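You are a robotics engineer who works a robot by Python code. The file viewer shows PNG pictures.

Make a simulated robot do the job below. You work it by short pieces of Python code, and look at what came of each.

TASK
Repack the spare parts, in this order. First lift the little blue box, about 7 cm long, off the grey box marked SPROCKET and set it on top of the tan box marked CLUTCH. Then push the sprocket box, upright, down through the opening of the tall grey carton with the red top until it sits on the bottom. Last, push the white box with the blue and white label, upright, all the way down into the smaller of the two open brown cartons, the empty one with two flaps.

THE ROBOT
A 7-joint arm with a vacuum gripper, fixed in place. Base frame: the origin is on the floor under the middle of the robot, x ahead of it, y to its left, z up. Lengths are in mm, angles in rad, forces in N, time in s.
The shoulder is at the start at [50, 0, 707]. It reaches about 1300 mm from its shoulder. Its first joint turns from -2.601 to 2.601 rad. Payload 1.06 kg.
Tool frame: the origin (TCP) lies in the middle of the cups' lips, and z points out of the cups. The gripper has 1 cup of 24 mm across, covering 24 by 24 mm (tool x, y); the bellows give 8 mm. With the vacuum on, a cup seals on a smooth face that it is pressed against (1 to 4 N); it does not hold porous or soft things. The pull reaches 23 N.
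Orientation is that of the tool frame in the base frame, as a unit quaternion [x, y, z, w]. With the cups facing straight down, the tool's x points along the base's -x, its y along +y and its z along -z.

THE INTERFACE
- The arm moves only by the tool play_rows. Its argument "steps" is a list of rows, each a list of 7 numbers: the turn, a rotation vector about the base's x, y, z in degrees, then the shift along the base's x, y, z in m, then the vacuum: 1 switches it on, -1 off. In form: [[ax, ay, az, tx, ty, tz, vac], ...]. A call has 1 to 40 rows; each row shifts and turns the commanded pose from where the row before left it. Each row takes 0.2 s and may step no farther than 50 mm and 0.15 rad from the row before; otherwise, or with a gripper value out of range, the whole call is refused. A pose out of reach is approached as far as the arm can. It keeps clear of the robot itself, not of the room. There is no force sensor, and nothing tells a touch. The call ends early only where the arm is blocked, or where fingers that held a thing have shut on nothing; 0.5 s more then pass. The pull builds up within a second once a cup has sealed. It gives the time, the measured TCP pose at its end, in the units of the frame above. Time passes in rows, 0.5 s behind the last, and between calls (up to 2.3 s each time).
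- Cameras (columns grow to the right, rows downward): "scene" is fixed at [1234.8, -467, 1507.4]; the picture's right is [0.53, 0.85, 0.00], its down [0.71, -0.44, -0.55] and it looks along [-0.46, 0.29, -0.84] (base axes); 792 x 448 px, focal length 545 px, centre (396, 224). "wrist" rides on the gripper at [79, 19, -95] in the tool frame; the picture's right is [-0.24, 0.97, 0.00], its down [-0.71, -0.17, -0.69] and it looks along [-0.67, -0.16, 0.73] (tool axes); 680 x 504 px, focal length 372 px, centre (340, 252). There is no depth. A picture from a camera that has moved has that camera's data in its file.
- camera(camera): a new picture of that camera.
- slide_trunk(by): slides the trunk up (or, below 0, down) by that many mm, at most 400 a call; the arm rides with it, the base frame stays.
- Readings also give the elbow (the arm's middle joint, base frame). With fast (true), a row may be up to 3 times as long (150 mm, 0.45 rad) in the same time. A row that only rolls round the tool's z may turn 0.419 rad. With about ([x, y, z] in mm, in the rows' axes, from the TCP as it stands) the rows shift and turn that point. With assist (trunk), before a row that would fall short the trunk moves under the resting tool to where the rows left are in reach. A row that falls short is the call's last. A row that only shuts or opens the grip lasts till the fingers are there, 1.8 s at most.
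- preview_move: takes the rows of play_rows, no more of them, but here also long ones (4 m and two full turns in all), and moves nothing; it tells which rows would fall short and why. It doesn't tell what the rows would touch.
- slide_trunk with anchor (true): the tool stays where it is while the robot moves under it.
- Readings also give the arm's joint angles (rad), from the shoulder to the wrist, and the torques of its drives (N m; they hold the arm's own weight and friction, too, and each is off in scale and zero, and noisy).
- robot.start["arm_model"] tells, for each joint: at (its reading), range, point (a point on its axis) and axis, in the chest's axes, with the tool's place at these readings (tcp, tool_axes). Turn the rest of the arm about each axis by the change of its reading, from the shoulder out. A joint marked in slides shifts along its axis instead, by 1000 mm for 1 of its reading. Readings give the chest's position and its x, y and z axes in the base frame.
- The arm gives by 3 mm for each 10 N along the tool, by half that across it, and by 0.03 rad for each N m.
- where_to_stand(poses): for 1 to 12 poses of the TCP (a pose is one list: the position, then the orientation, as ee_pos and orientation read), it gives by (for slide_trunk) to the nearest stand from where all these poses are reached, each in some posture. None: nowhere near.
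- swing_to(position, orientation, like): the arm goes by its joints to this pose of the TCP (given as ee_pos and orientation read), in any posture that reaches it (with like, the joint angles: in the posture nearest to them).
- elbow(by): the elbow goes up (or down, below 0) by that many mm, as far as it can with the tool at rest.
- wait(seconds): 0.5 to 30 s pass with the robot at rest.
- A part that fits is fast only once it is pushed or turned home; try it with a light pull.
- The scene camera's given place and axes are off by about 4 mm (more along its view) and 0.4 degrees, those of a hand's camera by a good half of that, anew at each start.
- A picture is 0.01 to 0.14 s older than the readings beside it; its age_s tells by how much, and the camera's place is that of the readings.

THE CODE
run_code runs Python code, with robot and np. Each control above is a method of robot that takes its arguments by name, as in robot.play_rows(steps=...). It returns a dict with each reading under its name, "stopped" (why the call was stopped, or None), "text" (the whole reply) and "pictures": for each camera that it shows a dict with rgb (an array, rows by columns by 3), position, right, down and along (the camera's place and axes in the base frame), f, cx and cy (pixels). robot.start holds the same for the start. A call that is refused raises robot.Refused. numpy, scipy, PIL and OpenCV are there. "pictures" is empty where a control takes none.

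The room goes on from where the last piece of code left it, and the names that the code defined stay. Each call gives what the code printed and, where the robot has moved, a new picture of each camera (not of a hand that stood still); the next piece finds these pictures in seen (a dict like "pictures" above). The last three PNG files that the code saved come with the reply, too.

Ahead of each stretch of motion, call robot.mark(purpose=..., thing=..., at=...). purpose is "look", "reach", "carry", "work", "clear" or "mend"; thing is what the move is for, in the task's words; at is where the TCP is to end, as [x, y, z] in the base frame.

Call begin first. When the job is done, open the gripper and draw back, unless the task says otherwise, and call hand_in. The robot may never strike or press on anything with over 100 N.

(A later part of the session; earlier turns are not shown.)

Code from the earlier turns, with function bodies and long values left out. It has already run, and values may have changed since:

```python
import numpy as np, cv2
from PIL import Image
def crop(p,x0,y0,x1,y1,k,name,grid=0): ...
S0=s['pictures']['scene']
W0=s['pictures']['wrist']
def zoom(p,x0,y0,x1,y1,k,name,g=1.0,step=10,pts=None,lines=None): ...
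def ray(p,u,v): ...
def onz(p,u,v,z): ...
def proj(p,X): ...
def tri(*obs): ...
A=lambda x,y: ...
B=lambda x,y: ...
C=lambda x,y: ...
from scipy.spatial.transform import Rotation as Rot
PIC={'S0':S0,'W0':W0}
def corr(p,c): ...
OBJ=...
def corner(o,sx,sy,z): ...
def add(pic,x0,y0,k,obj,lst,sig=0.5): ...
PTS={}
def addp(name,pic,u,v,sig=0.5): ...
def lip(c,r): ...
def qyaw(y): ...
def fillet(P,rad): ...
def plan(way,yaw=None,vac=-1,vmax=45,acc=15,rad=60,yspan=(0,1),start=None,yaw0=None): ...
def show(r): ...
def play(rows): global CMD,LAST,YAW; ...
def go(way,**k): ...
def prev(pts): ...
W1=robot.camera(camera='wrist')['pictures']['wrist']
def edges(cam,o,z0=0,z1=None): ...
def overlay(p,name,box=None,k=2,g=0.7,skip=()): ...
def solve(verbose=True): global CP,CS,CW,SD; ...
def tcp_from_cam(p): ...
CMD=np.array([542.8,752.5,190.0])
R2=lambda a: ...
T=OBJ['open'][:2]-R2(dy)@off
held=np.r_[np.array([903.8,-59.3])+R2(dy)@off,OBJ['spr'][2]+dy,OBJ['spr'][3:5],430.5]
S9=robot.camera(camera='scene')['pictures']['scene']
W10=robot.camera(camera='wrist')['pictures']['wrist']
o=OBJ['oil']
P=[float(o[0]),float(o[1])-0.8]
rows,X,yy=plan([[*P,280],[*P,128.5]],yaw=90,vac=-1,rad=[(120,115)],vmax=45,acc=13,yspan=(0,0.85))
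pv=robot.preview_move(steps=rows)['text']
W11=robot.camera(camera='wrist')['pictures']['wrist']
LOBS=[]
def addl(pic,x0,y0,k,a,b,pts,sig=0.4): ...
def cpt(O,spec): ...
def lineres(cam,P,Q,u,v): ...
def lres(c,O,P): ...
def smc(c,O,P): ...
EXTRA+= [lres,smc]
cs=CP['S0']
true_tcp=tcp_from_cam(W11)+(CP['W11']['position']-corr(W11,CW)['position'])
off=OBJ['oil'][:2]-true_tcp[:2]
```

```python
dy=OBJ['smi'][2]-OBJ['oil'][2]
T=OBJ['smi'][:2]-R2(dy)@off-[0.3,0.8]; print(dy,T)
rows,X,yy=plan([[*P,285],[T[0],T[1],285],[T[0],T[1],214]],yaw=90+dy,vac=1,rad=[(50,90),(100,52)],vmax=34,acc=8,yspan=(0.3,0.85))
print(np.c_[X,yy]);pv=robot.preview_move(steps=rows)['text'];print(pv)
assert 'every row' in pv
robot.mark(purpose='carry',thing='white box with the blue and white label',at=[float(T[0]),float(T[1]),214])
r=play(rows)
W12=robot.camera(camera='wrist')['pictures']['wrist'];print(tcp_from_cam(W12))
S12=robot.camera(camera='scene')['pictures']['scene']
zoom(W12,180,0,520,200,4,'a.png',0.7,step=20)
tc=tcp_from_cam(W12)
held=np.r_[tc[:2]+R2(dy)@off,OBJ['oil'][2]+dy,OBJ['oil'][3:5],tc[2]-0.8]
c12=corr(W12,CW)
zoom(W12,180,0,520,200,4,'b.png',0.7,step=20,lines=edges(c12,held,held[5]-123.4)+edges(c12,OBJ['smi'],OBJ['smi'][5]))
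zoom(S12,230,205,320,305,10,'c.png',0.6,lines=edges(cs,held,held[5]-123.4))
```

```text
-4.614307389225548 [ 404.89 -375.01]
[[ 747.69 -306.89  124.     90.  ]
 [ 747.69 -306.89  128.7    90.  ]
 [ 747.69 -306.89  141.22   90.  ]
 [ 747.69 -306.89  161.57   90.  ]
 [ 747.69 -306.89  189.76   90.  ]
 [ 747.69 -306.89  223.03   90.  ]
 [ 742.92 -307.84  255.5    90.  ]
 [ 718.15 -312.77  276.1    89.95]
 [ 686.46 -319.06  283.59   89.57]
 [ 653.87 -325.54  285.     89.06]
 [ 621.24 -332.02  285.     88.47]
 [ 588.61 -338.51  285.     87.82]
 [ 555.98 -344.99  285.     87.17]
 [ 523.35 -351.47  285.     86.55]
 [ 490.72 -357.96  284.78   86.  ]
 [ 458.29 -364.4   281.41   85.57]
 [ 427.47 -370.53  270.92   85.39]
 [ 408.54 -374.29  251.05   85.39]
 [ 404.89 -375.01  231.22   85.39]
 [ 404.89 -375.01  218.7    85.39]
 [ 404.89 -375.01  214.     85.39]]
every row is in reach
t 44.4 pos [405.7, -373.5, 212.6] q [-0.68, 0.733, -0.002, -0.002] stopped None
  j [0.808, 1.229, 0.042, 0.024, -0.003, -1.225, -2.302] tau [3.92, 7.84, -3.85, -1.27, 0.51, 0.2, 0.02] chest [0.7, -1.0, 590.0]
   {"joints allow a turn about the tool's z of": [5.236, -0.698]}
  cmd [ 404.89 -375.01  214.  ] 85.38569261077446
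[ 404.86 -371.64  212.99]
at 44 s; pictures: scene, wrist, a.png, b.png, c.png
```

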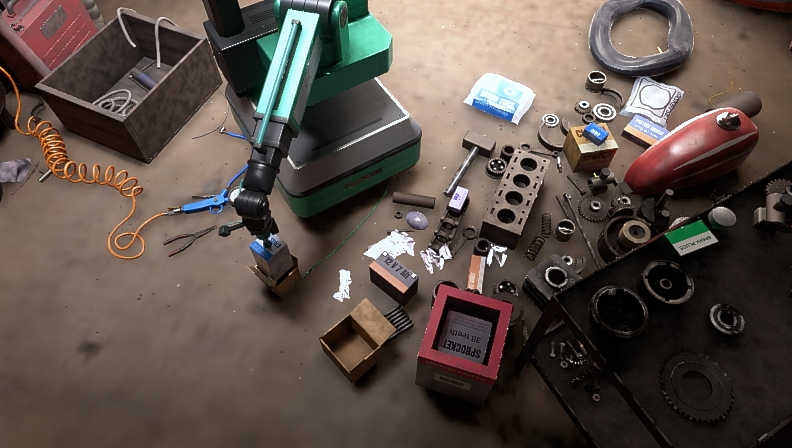

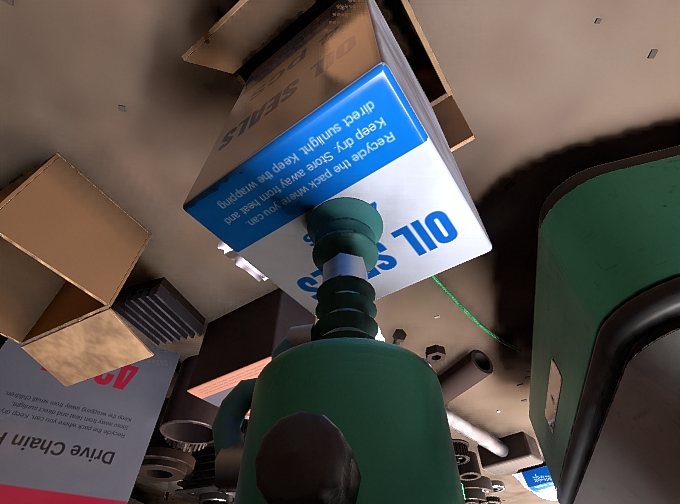

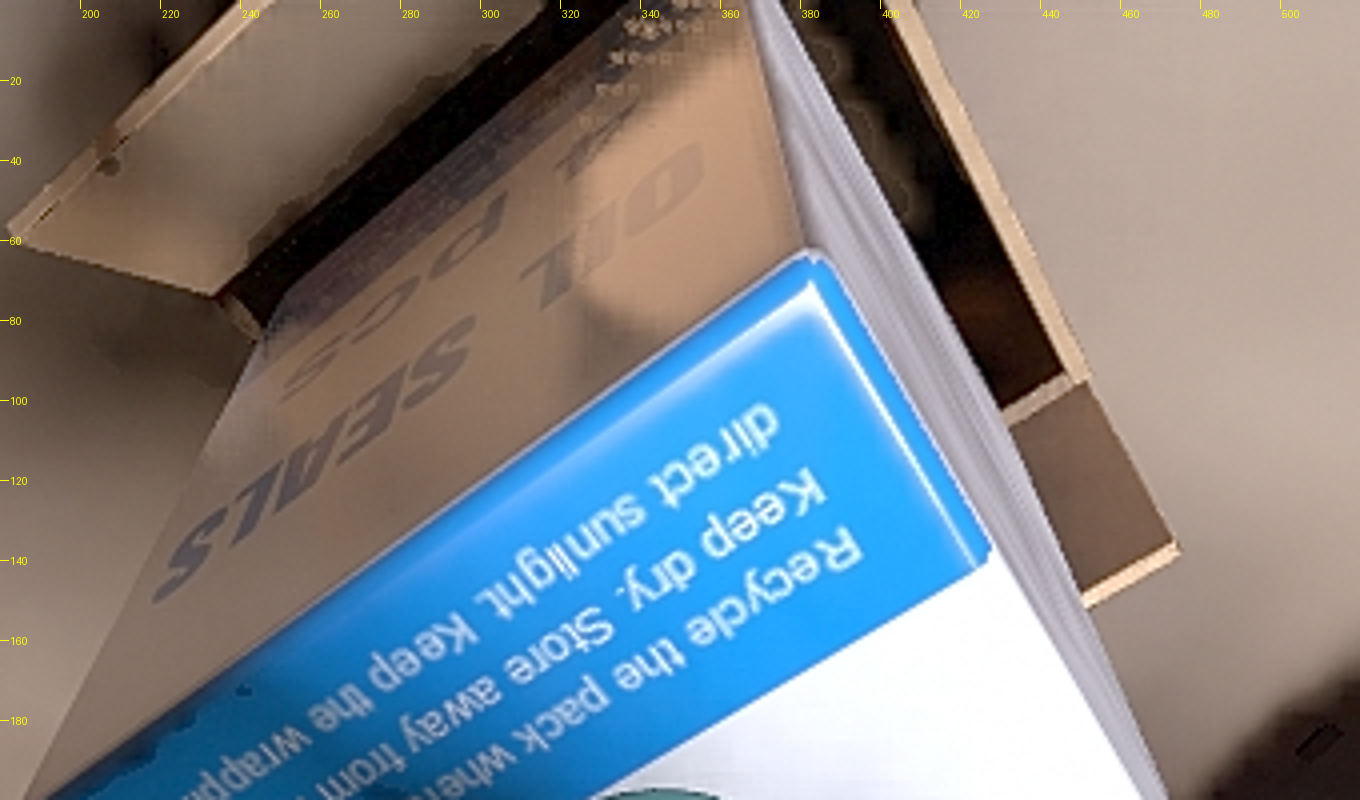

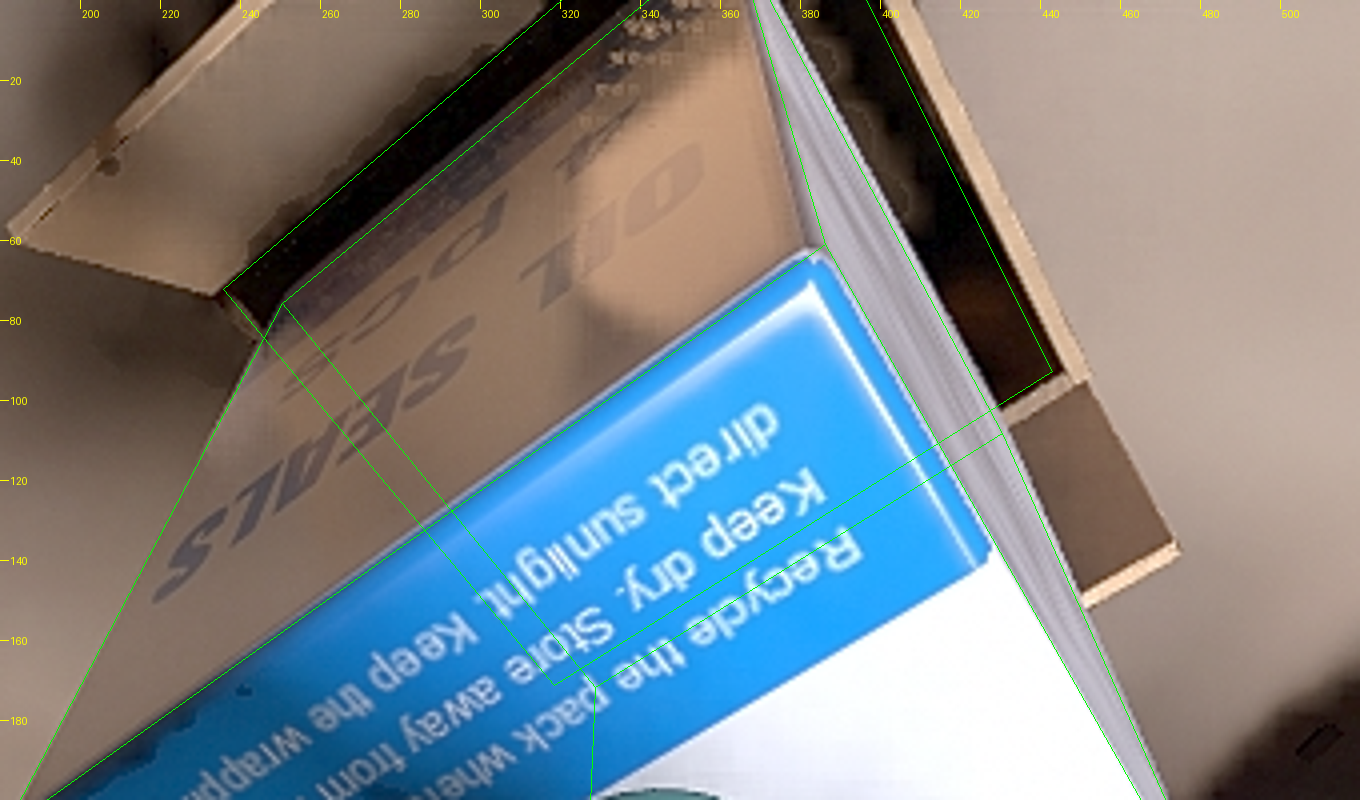

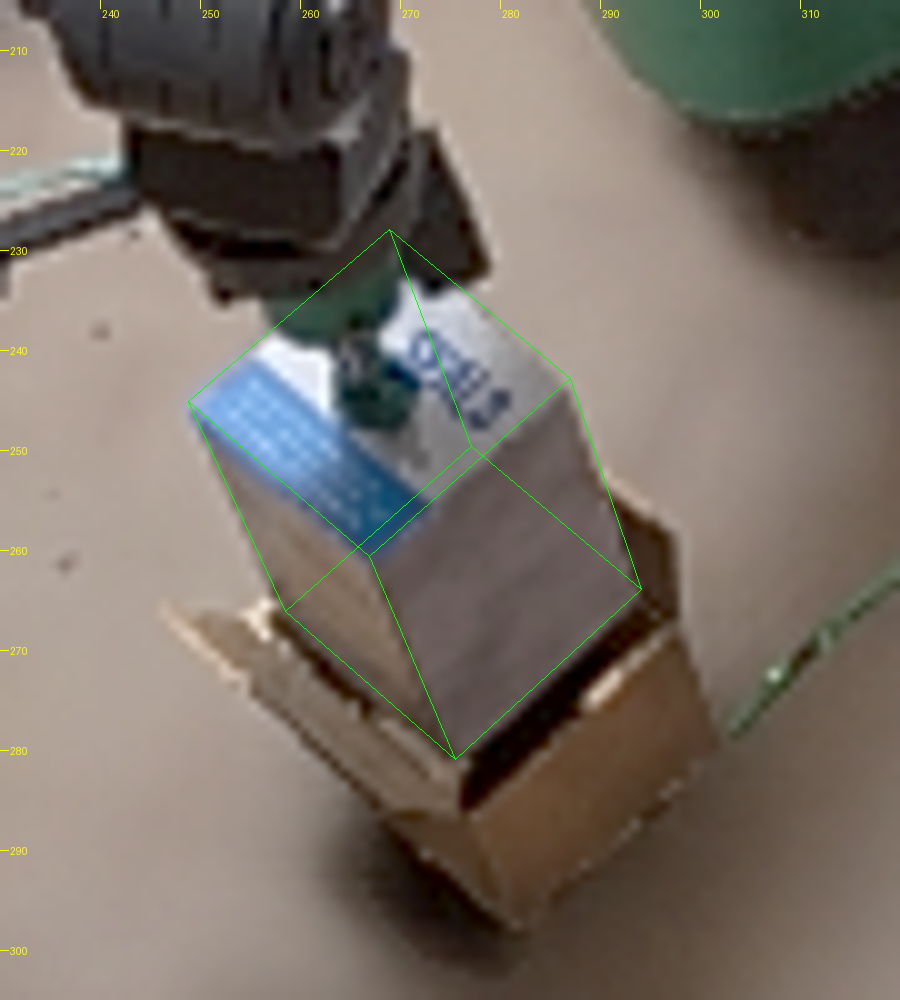

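```python
zoom(W12,220,0,350,100,10,'a.png',0.4,step=10)
zoom(W12,400,60,480,160,10,'b.png',0.6,step=10)
def loc(x,y,z):
    X=onz(c12,180+x/4,y/4,z); return R2(-OBJ['smi'][2])@(X[:2]-OBJ['smi'][:2])
zb=held[5]-123.4; zr=OBJ['smi'][5]
print('box',loc(285,295,zb),loc(632,0,zb),loc(1005,425,zb),loc(780,0,zb))
print('rim',loc(228,290,zr),loc(562,0,zr),loc(1002,409,zr),loc(1064,371,zr),loc(884,0,zr))
print('outer',loc(215,295,zr),loc(1088,381,zr))
print(Rot.from_quat(LAST['orientation']).as_matrix()[:,2]*123)
```

```text
box [ 36.43 -35.07] [-22.74 -35.55] [-37.54  38.57] [-37.66 -25.14]
rim [ 46.1  -39.09] [-14.51 -39.53] [-37.99  40.42] [-48.05  40.56] [-48.36 -15.89]
outer [ 48.14 -39.69] [-50.4   43.99]
[  -0.03   -0.7  -123.  ]
at 44 s; pictures: a.png, b.png
```

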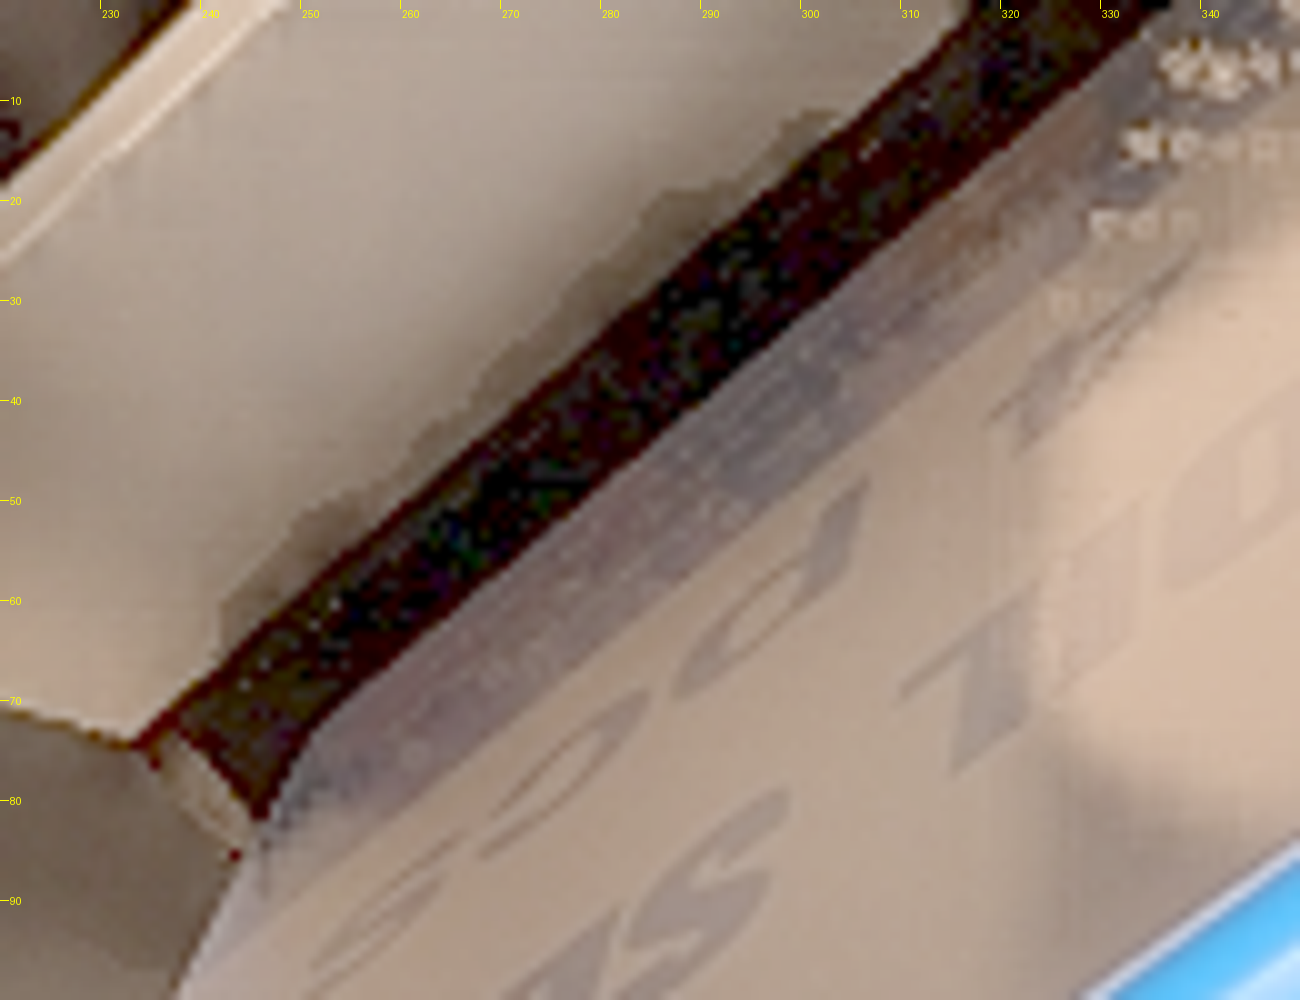

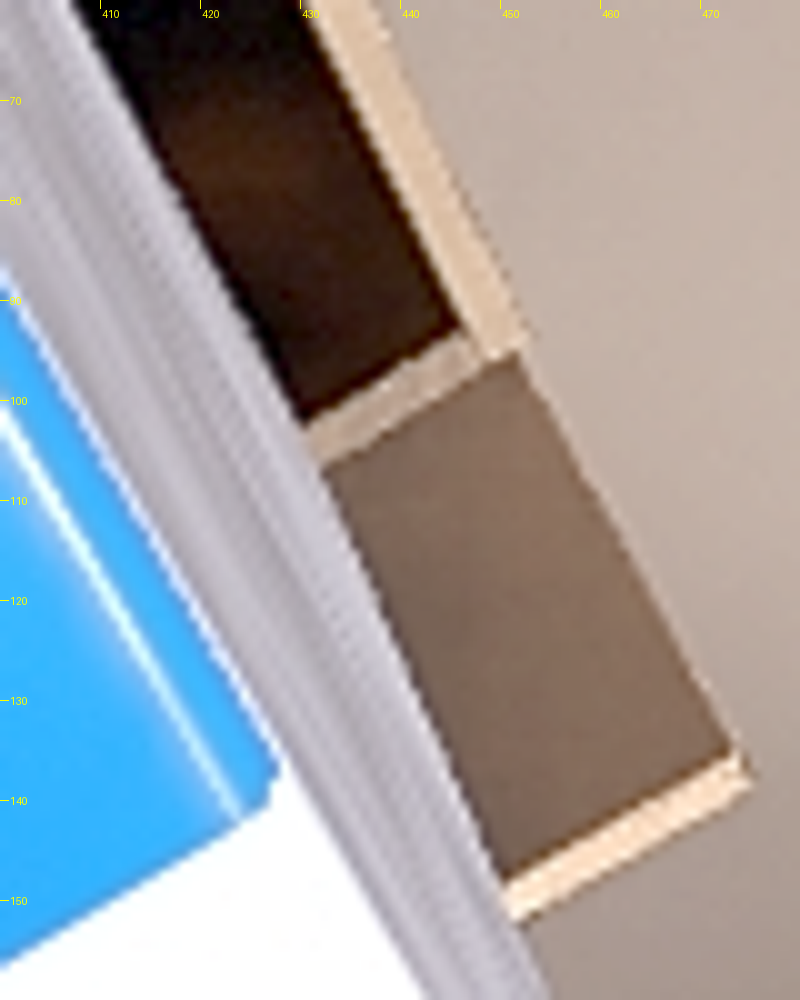

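```python
sh=R2(OBJ['smi'][2])@np.array([-0.4,-1.0])
robot.mark(purpose='work',thing='white box with the blue and white label',at=[float(T[0]+sh[0]),float(T[1]+sh[1]),125])
rows=[[0,0,0,float(sh[0])/1000,float(sh[1])/1000,-0.003,1]]+[[0,0,0,0,0,-d/1000,1] for d in (4,5,6)]
r=play(rows)
W13=robot.camera(camera='wrist')['pictures']['wrist'];print(tcp_from_cam(W13))
zoom(W13,180,0,520,200,4,'a.png',0.6,step=20)
if r['stopped'] is None and (r['ee_pos'][2]+tcp_from_cam(W13)[2])/2<198.0 and r['joint torques'][1]>5.5:
    r=play([[0,0,0,0,0,-d/1000,1] for d in (6,10,13,13,11,9,6,4,2)])
    W14=robot.camera(camera='wrist')['pictures']['wrist'];print(tcp_from_cam(W14))
    S14=robot.camera(camera='scene')['pictures']['scene']
    zoom(S14,230,205,320,305,10,'c.png',0.6,lines=edges(cs,OBJ['sm']))
```

```text
t 45.6 pos [405.5, -374.2, 196.3] q [-0.679, 0.734, -0.002, -0.001] stopped None
  j [0.81, 1.199, 0.045, 0.028, -0.003, -1.196, -2.304] tau [4.6, 7.02, -4.35, -1.35, 0.52, 0.24, -0.02] chest [0.7, -1.0, 590.0]
   {"joints allow a turn about the tool's z of": [5.236, -0.698]}
  cmd [ 404.81 -376.09  196.  ] 85.38569261077446
[ 404.18 -374.27  195.4 ]
t 47.7 pos [405.6, -376.0, 125.8] q [-0.68, 0.733, -0.003, -0.001] stopped None
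  j [0.813, 1.087, 0.059, 0.044, -0.003, -1.082, -2.306] tau [5.58, -0.38, -3.03, 0.05, 0.4, -0.4, -0.05] chest [0.5, -0.8, 590.2]
   {"joints allow a turn about the tool's z of": [5.236, -0.698]}
  cmd [ 404.81 -376.09  122.  ] 85.38569261077446
[ 404.5  -375.58  125.64]
at 48 s; pictures: scene, wrist, a.png, c.png
```

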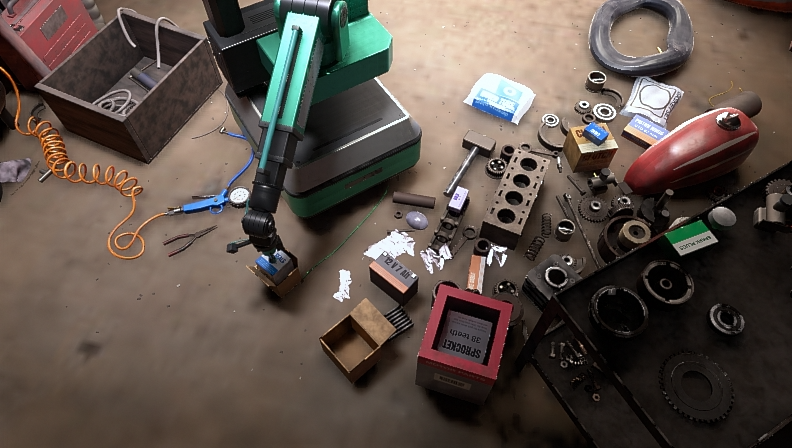

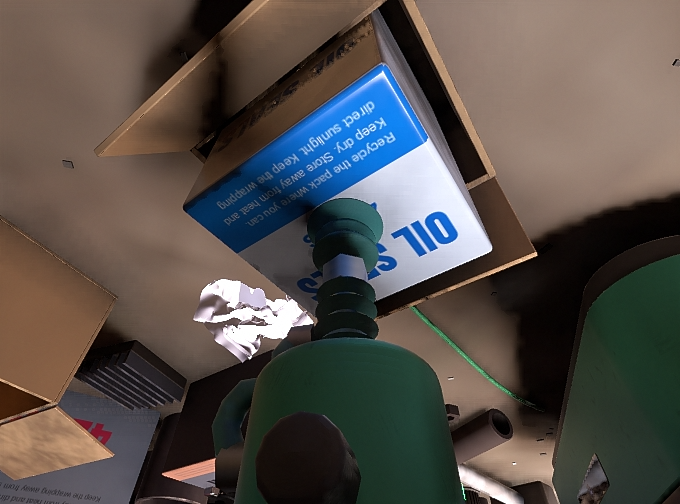

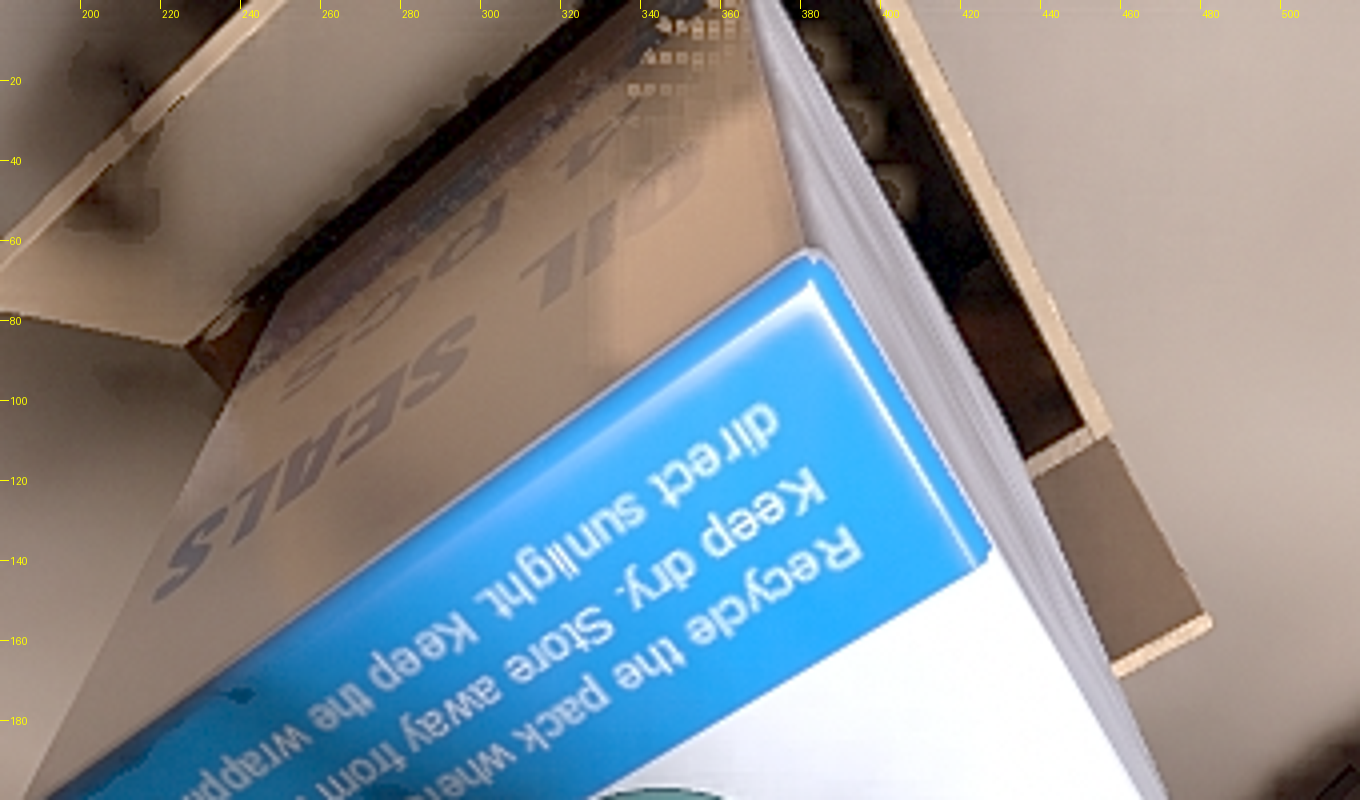

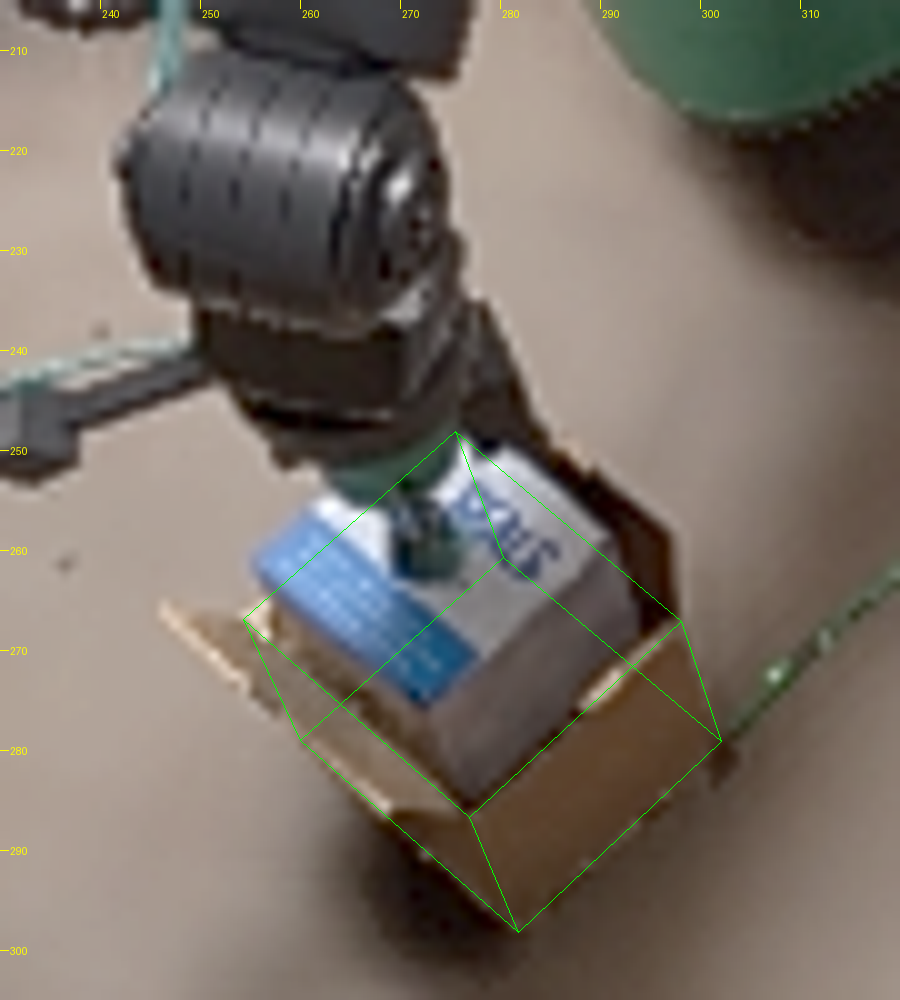

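```python
robot.mark(purpose='clear',thing='white box with the blue and white label',at=[float(CMD[0]),float(CMD[1]),260])
rows,X,yy=plan([[CMD[0],CMD[1],260]],vac=-1,vmax=40,acc=12)
r=play([[0,0,0,0,0,0,-1]]*2+rows)
SF=robot.camera(camera='scene')['pictures']['scene']
zoom(SF,210,220,540,440,4,'a.png',0.6,step=0)
zoom(SF,540,95,650,195,8,'b.png',0.8,step=0)
d=np.abs(cv2.GaussianBlur(SF['rgb'].astype(np.float32),(3,3),0)-cv2.GaussianBlur(S0['rgb'].astype(np.float32),(3,3),0)).max(2)
Image.fromarray((d*3).clip(0,255).astype(np.uint8)).resize((1584,896)).save('c.png')
```

```text
t 50.4 pos [403.5, -375.7, 260.3] q [-0.679, 0.734, -0.002, -0.001] stopped None
  j [0.813, 1.311, 0.035, 0.019, -0.003, -1.309, -2.304] tau [5.13, 18.63, -8.49, -6.61, 0.48, 0.15, 0.04] chest [0.7, -1.0, 590.0]
   {"joints allow a turn about the tool's z of": [5.236, -0.698]}
  cmd [ 404.81 -376.09  260.  ] 85.38569261077446
at 50 s; pictures: scene, wrist, a.png, b.png, c.png
```

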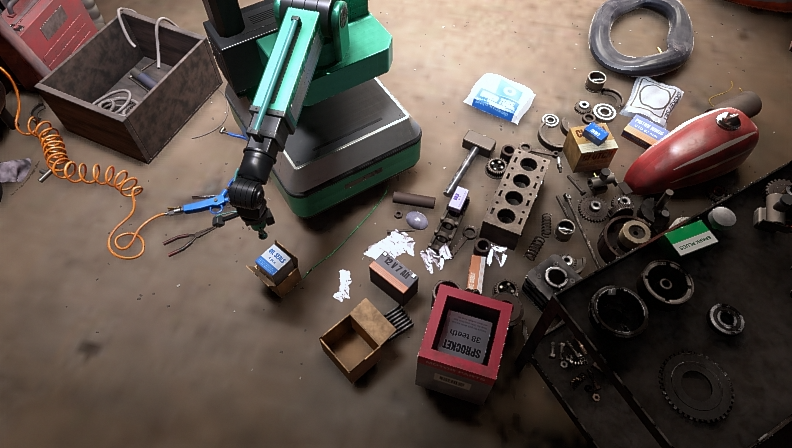

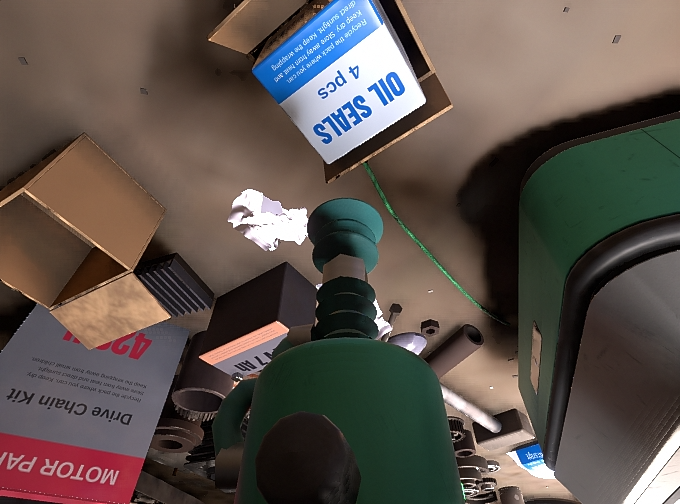

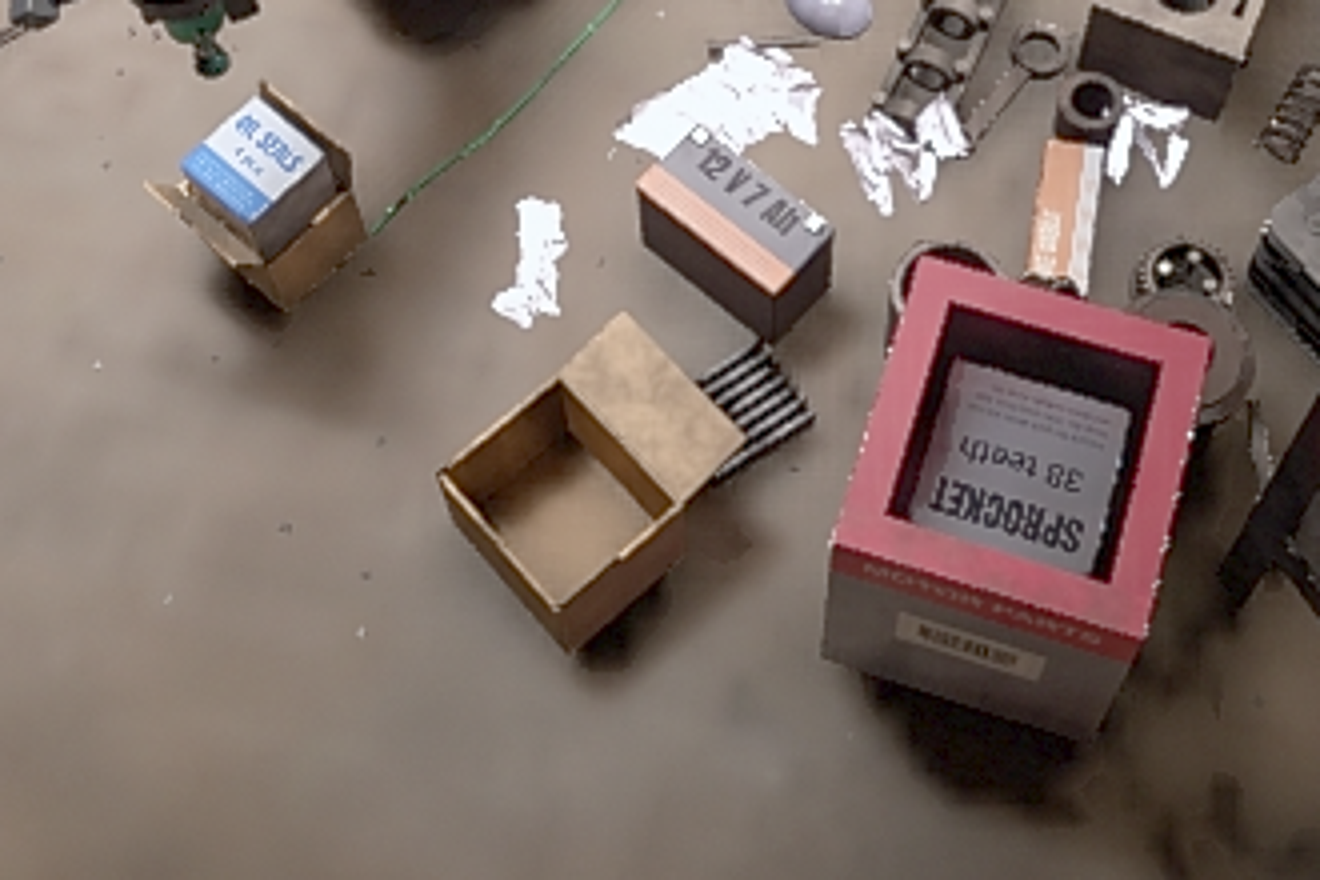

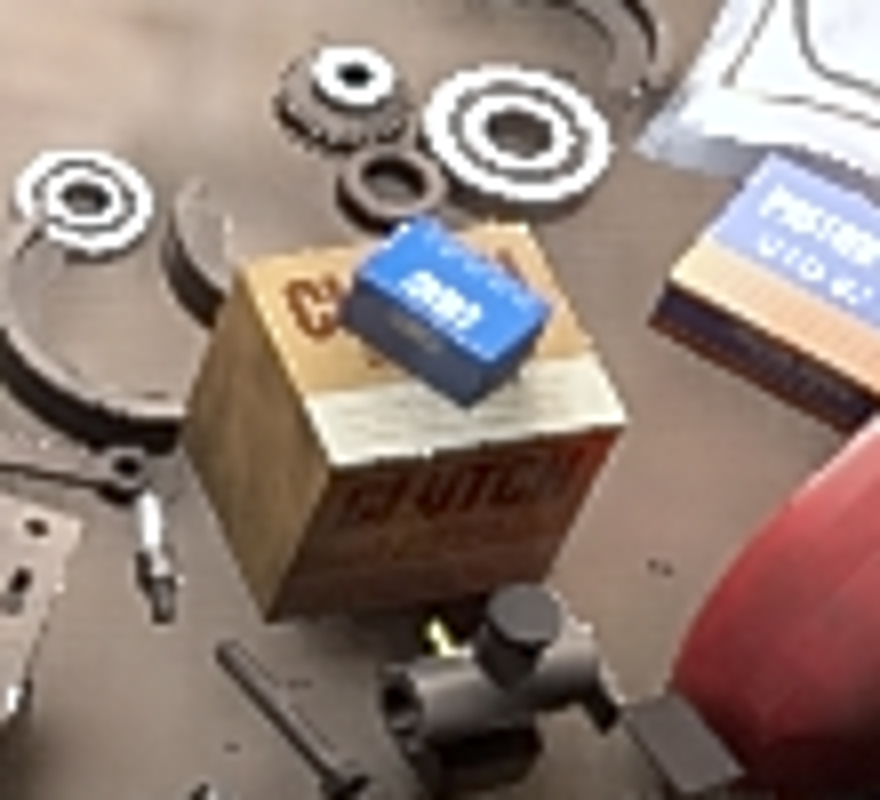

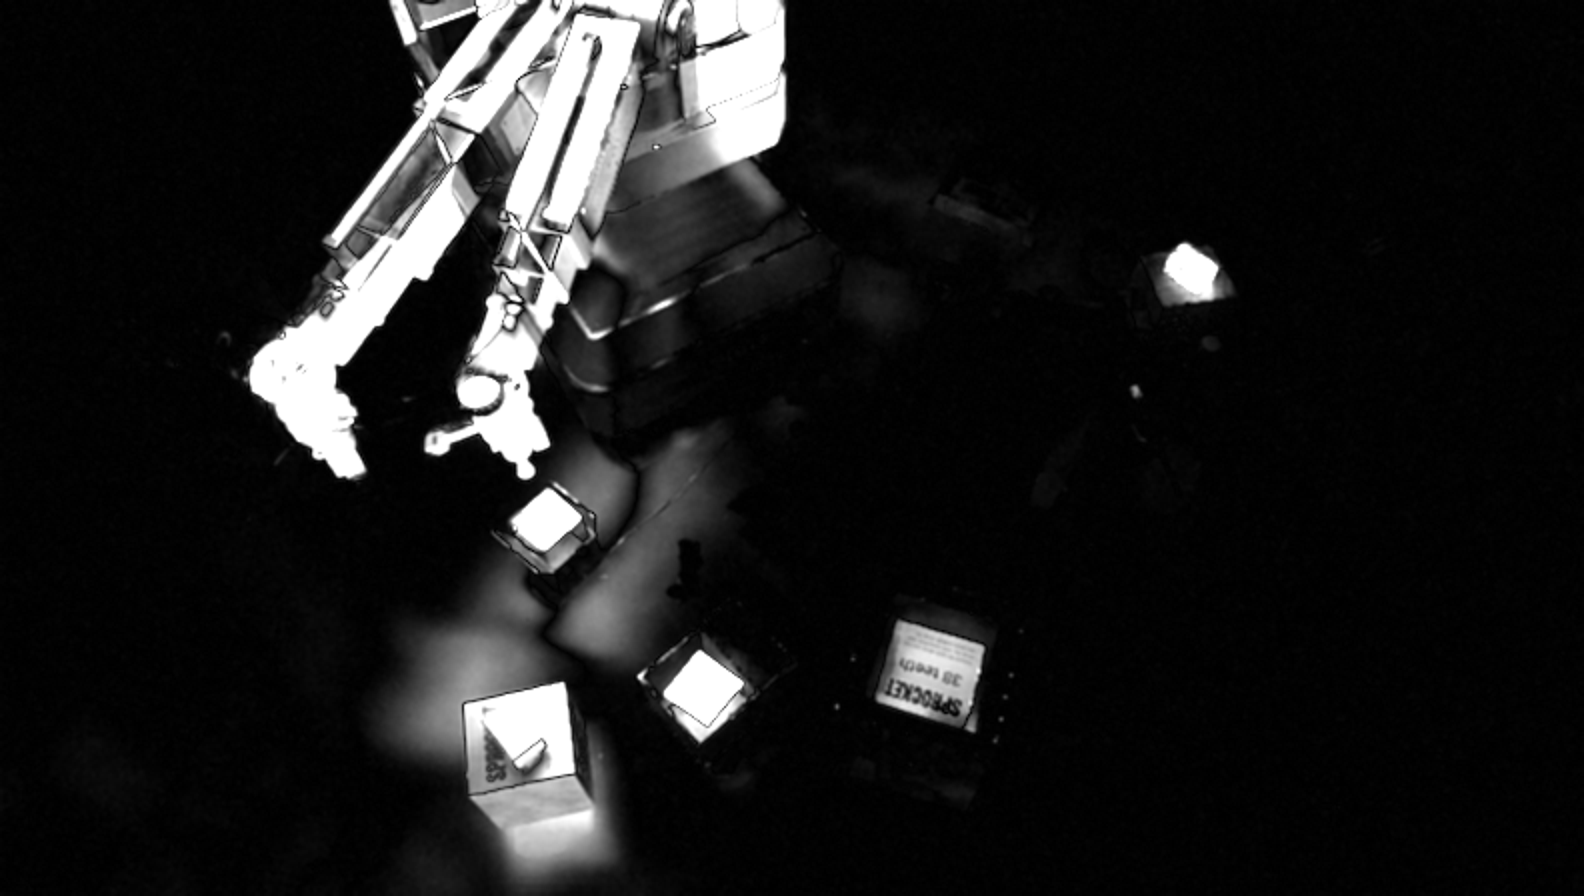

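Request:
hand_in()

```text
Handed in.
```

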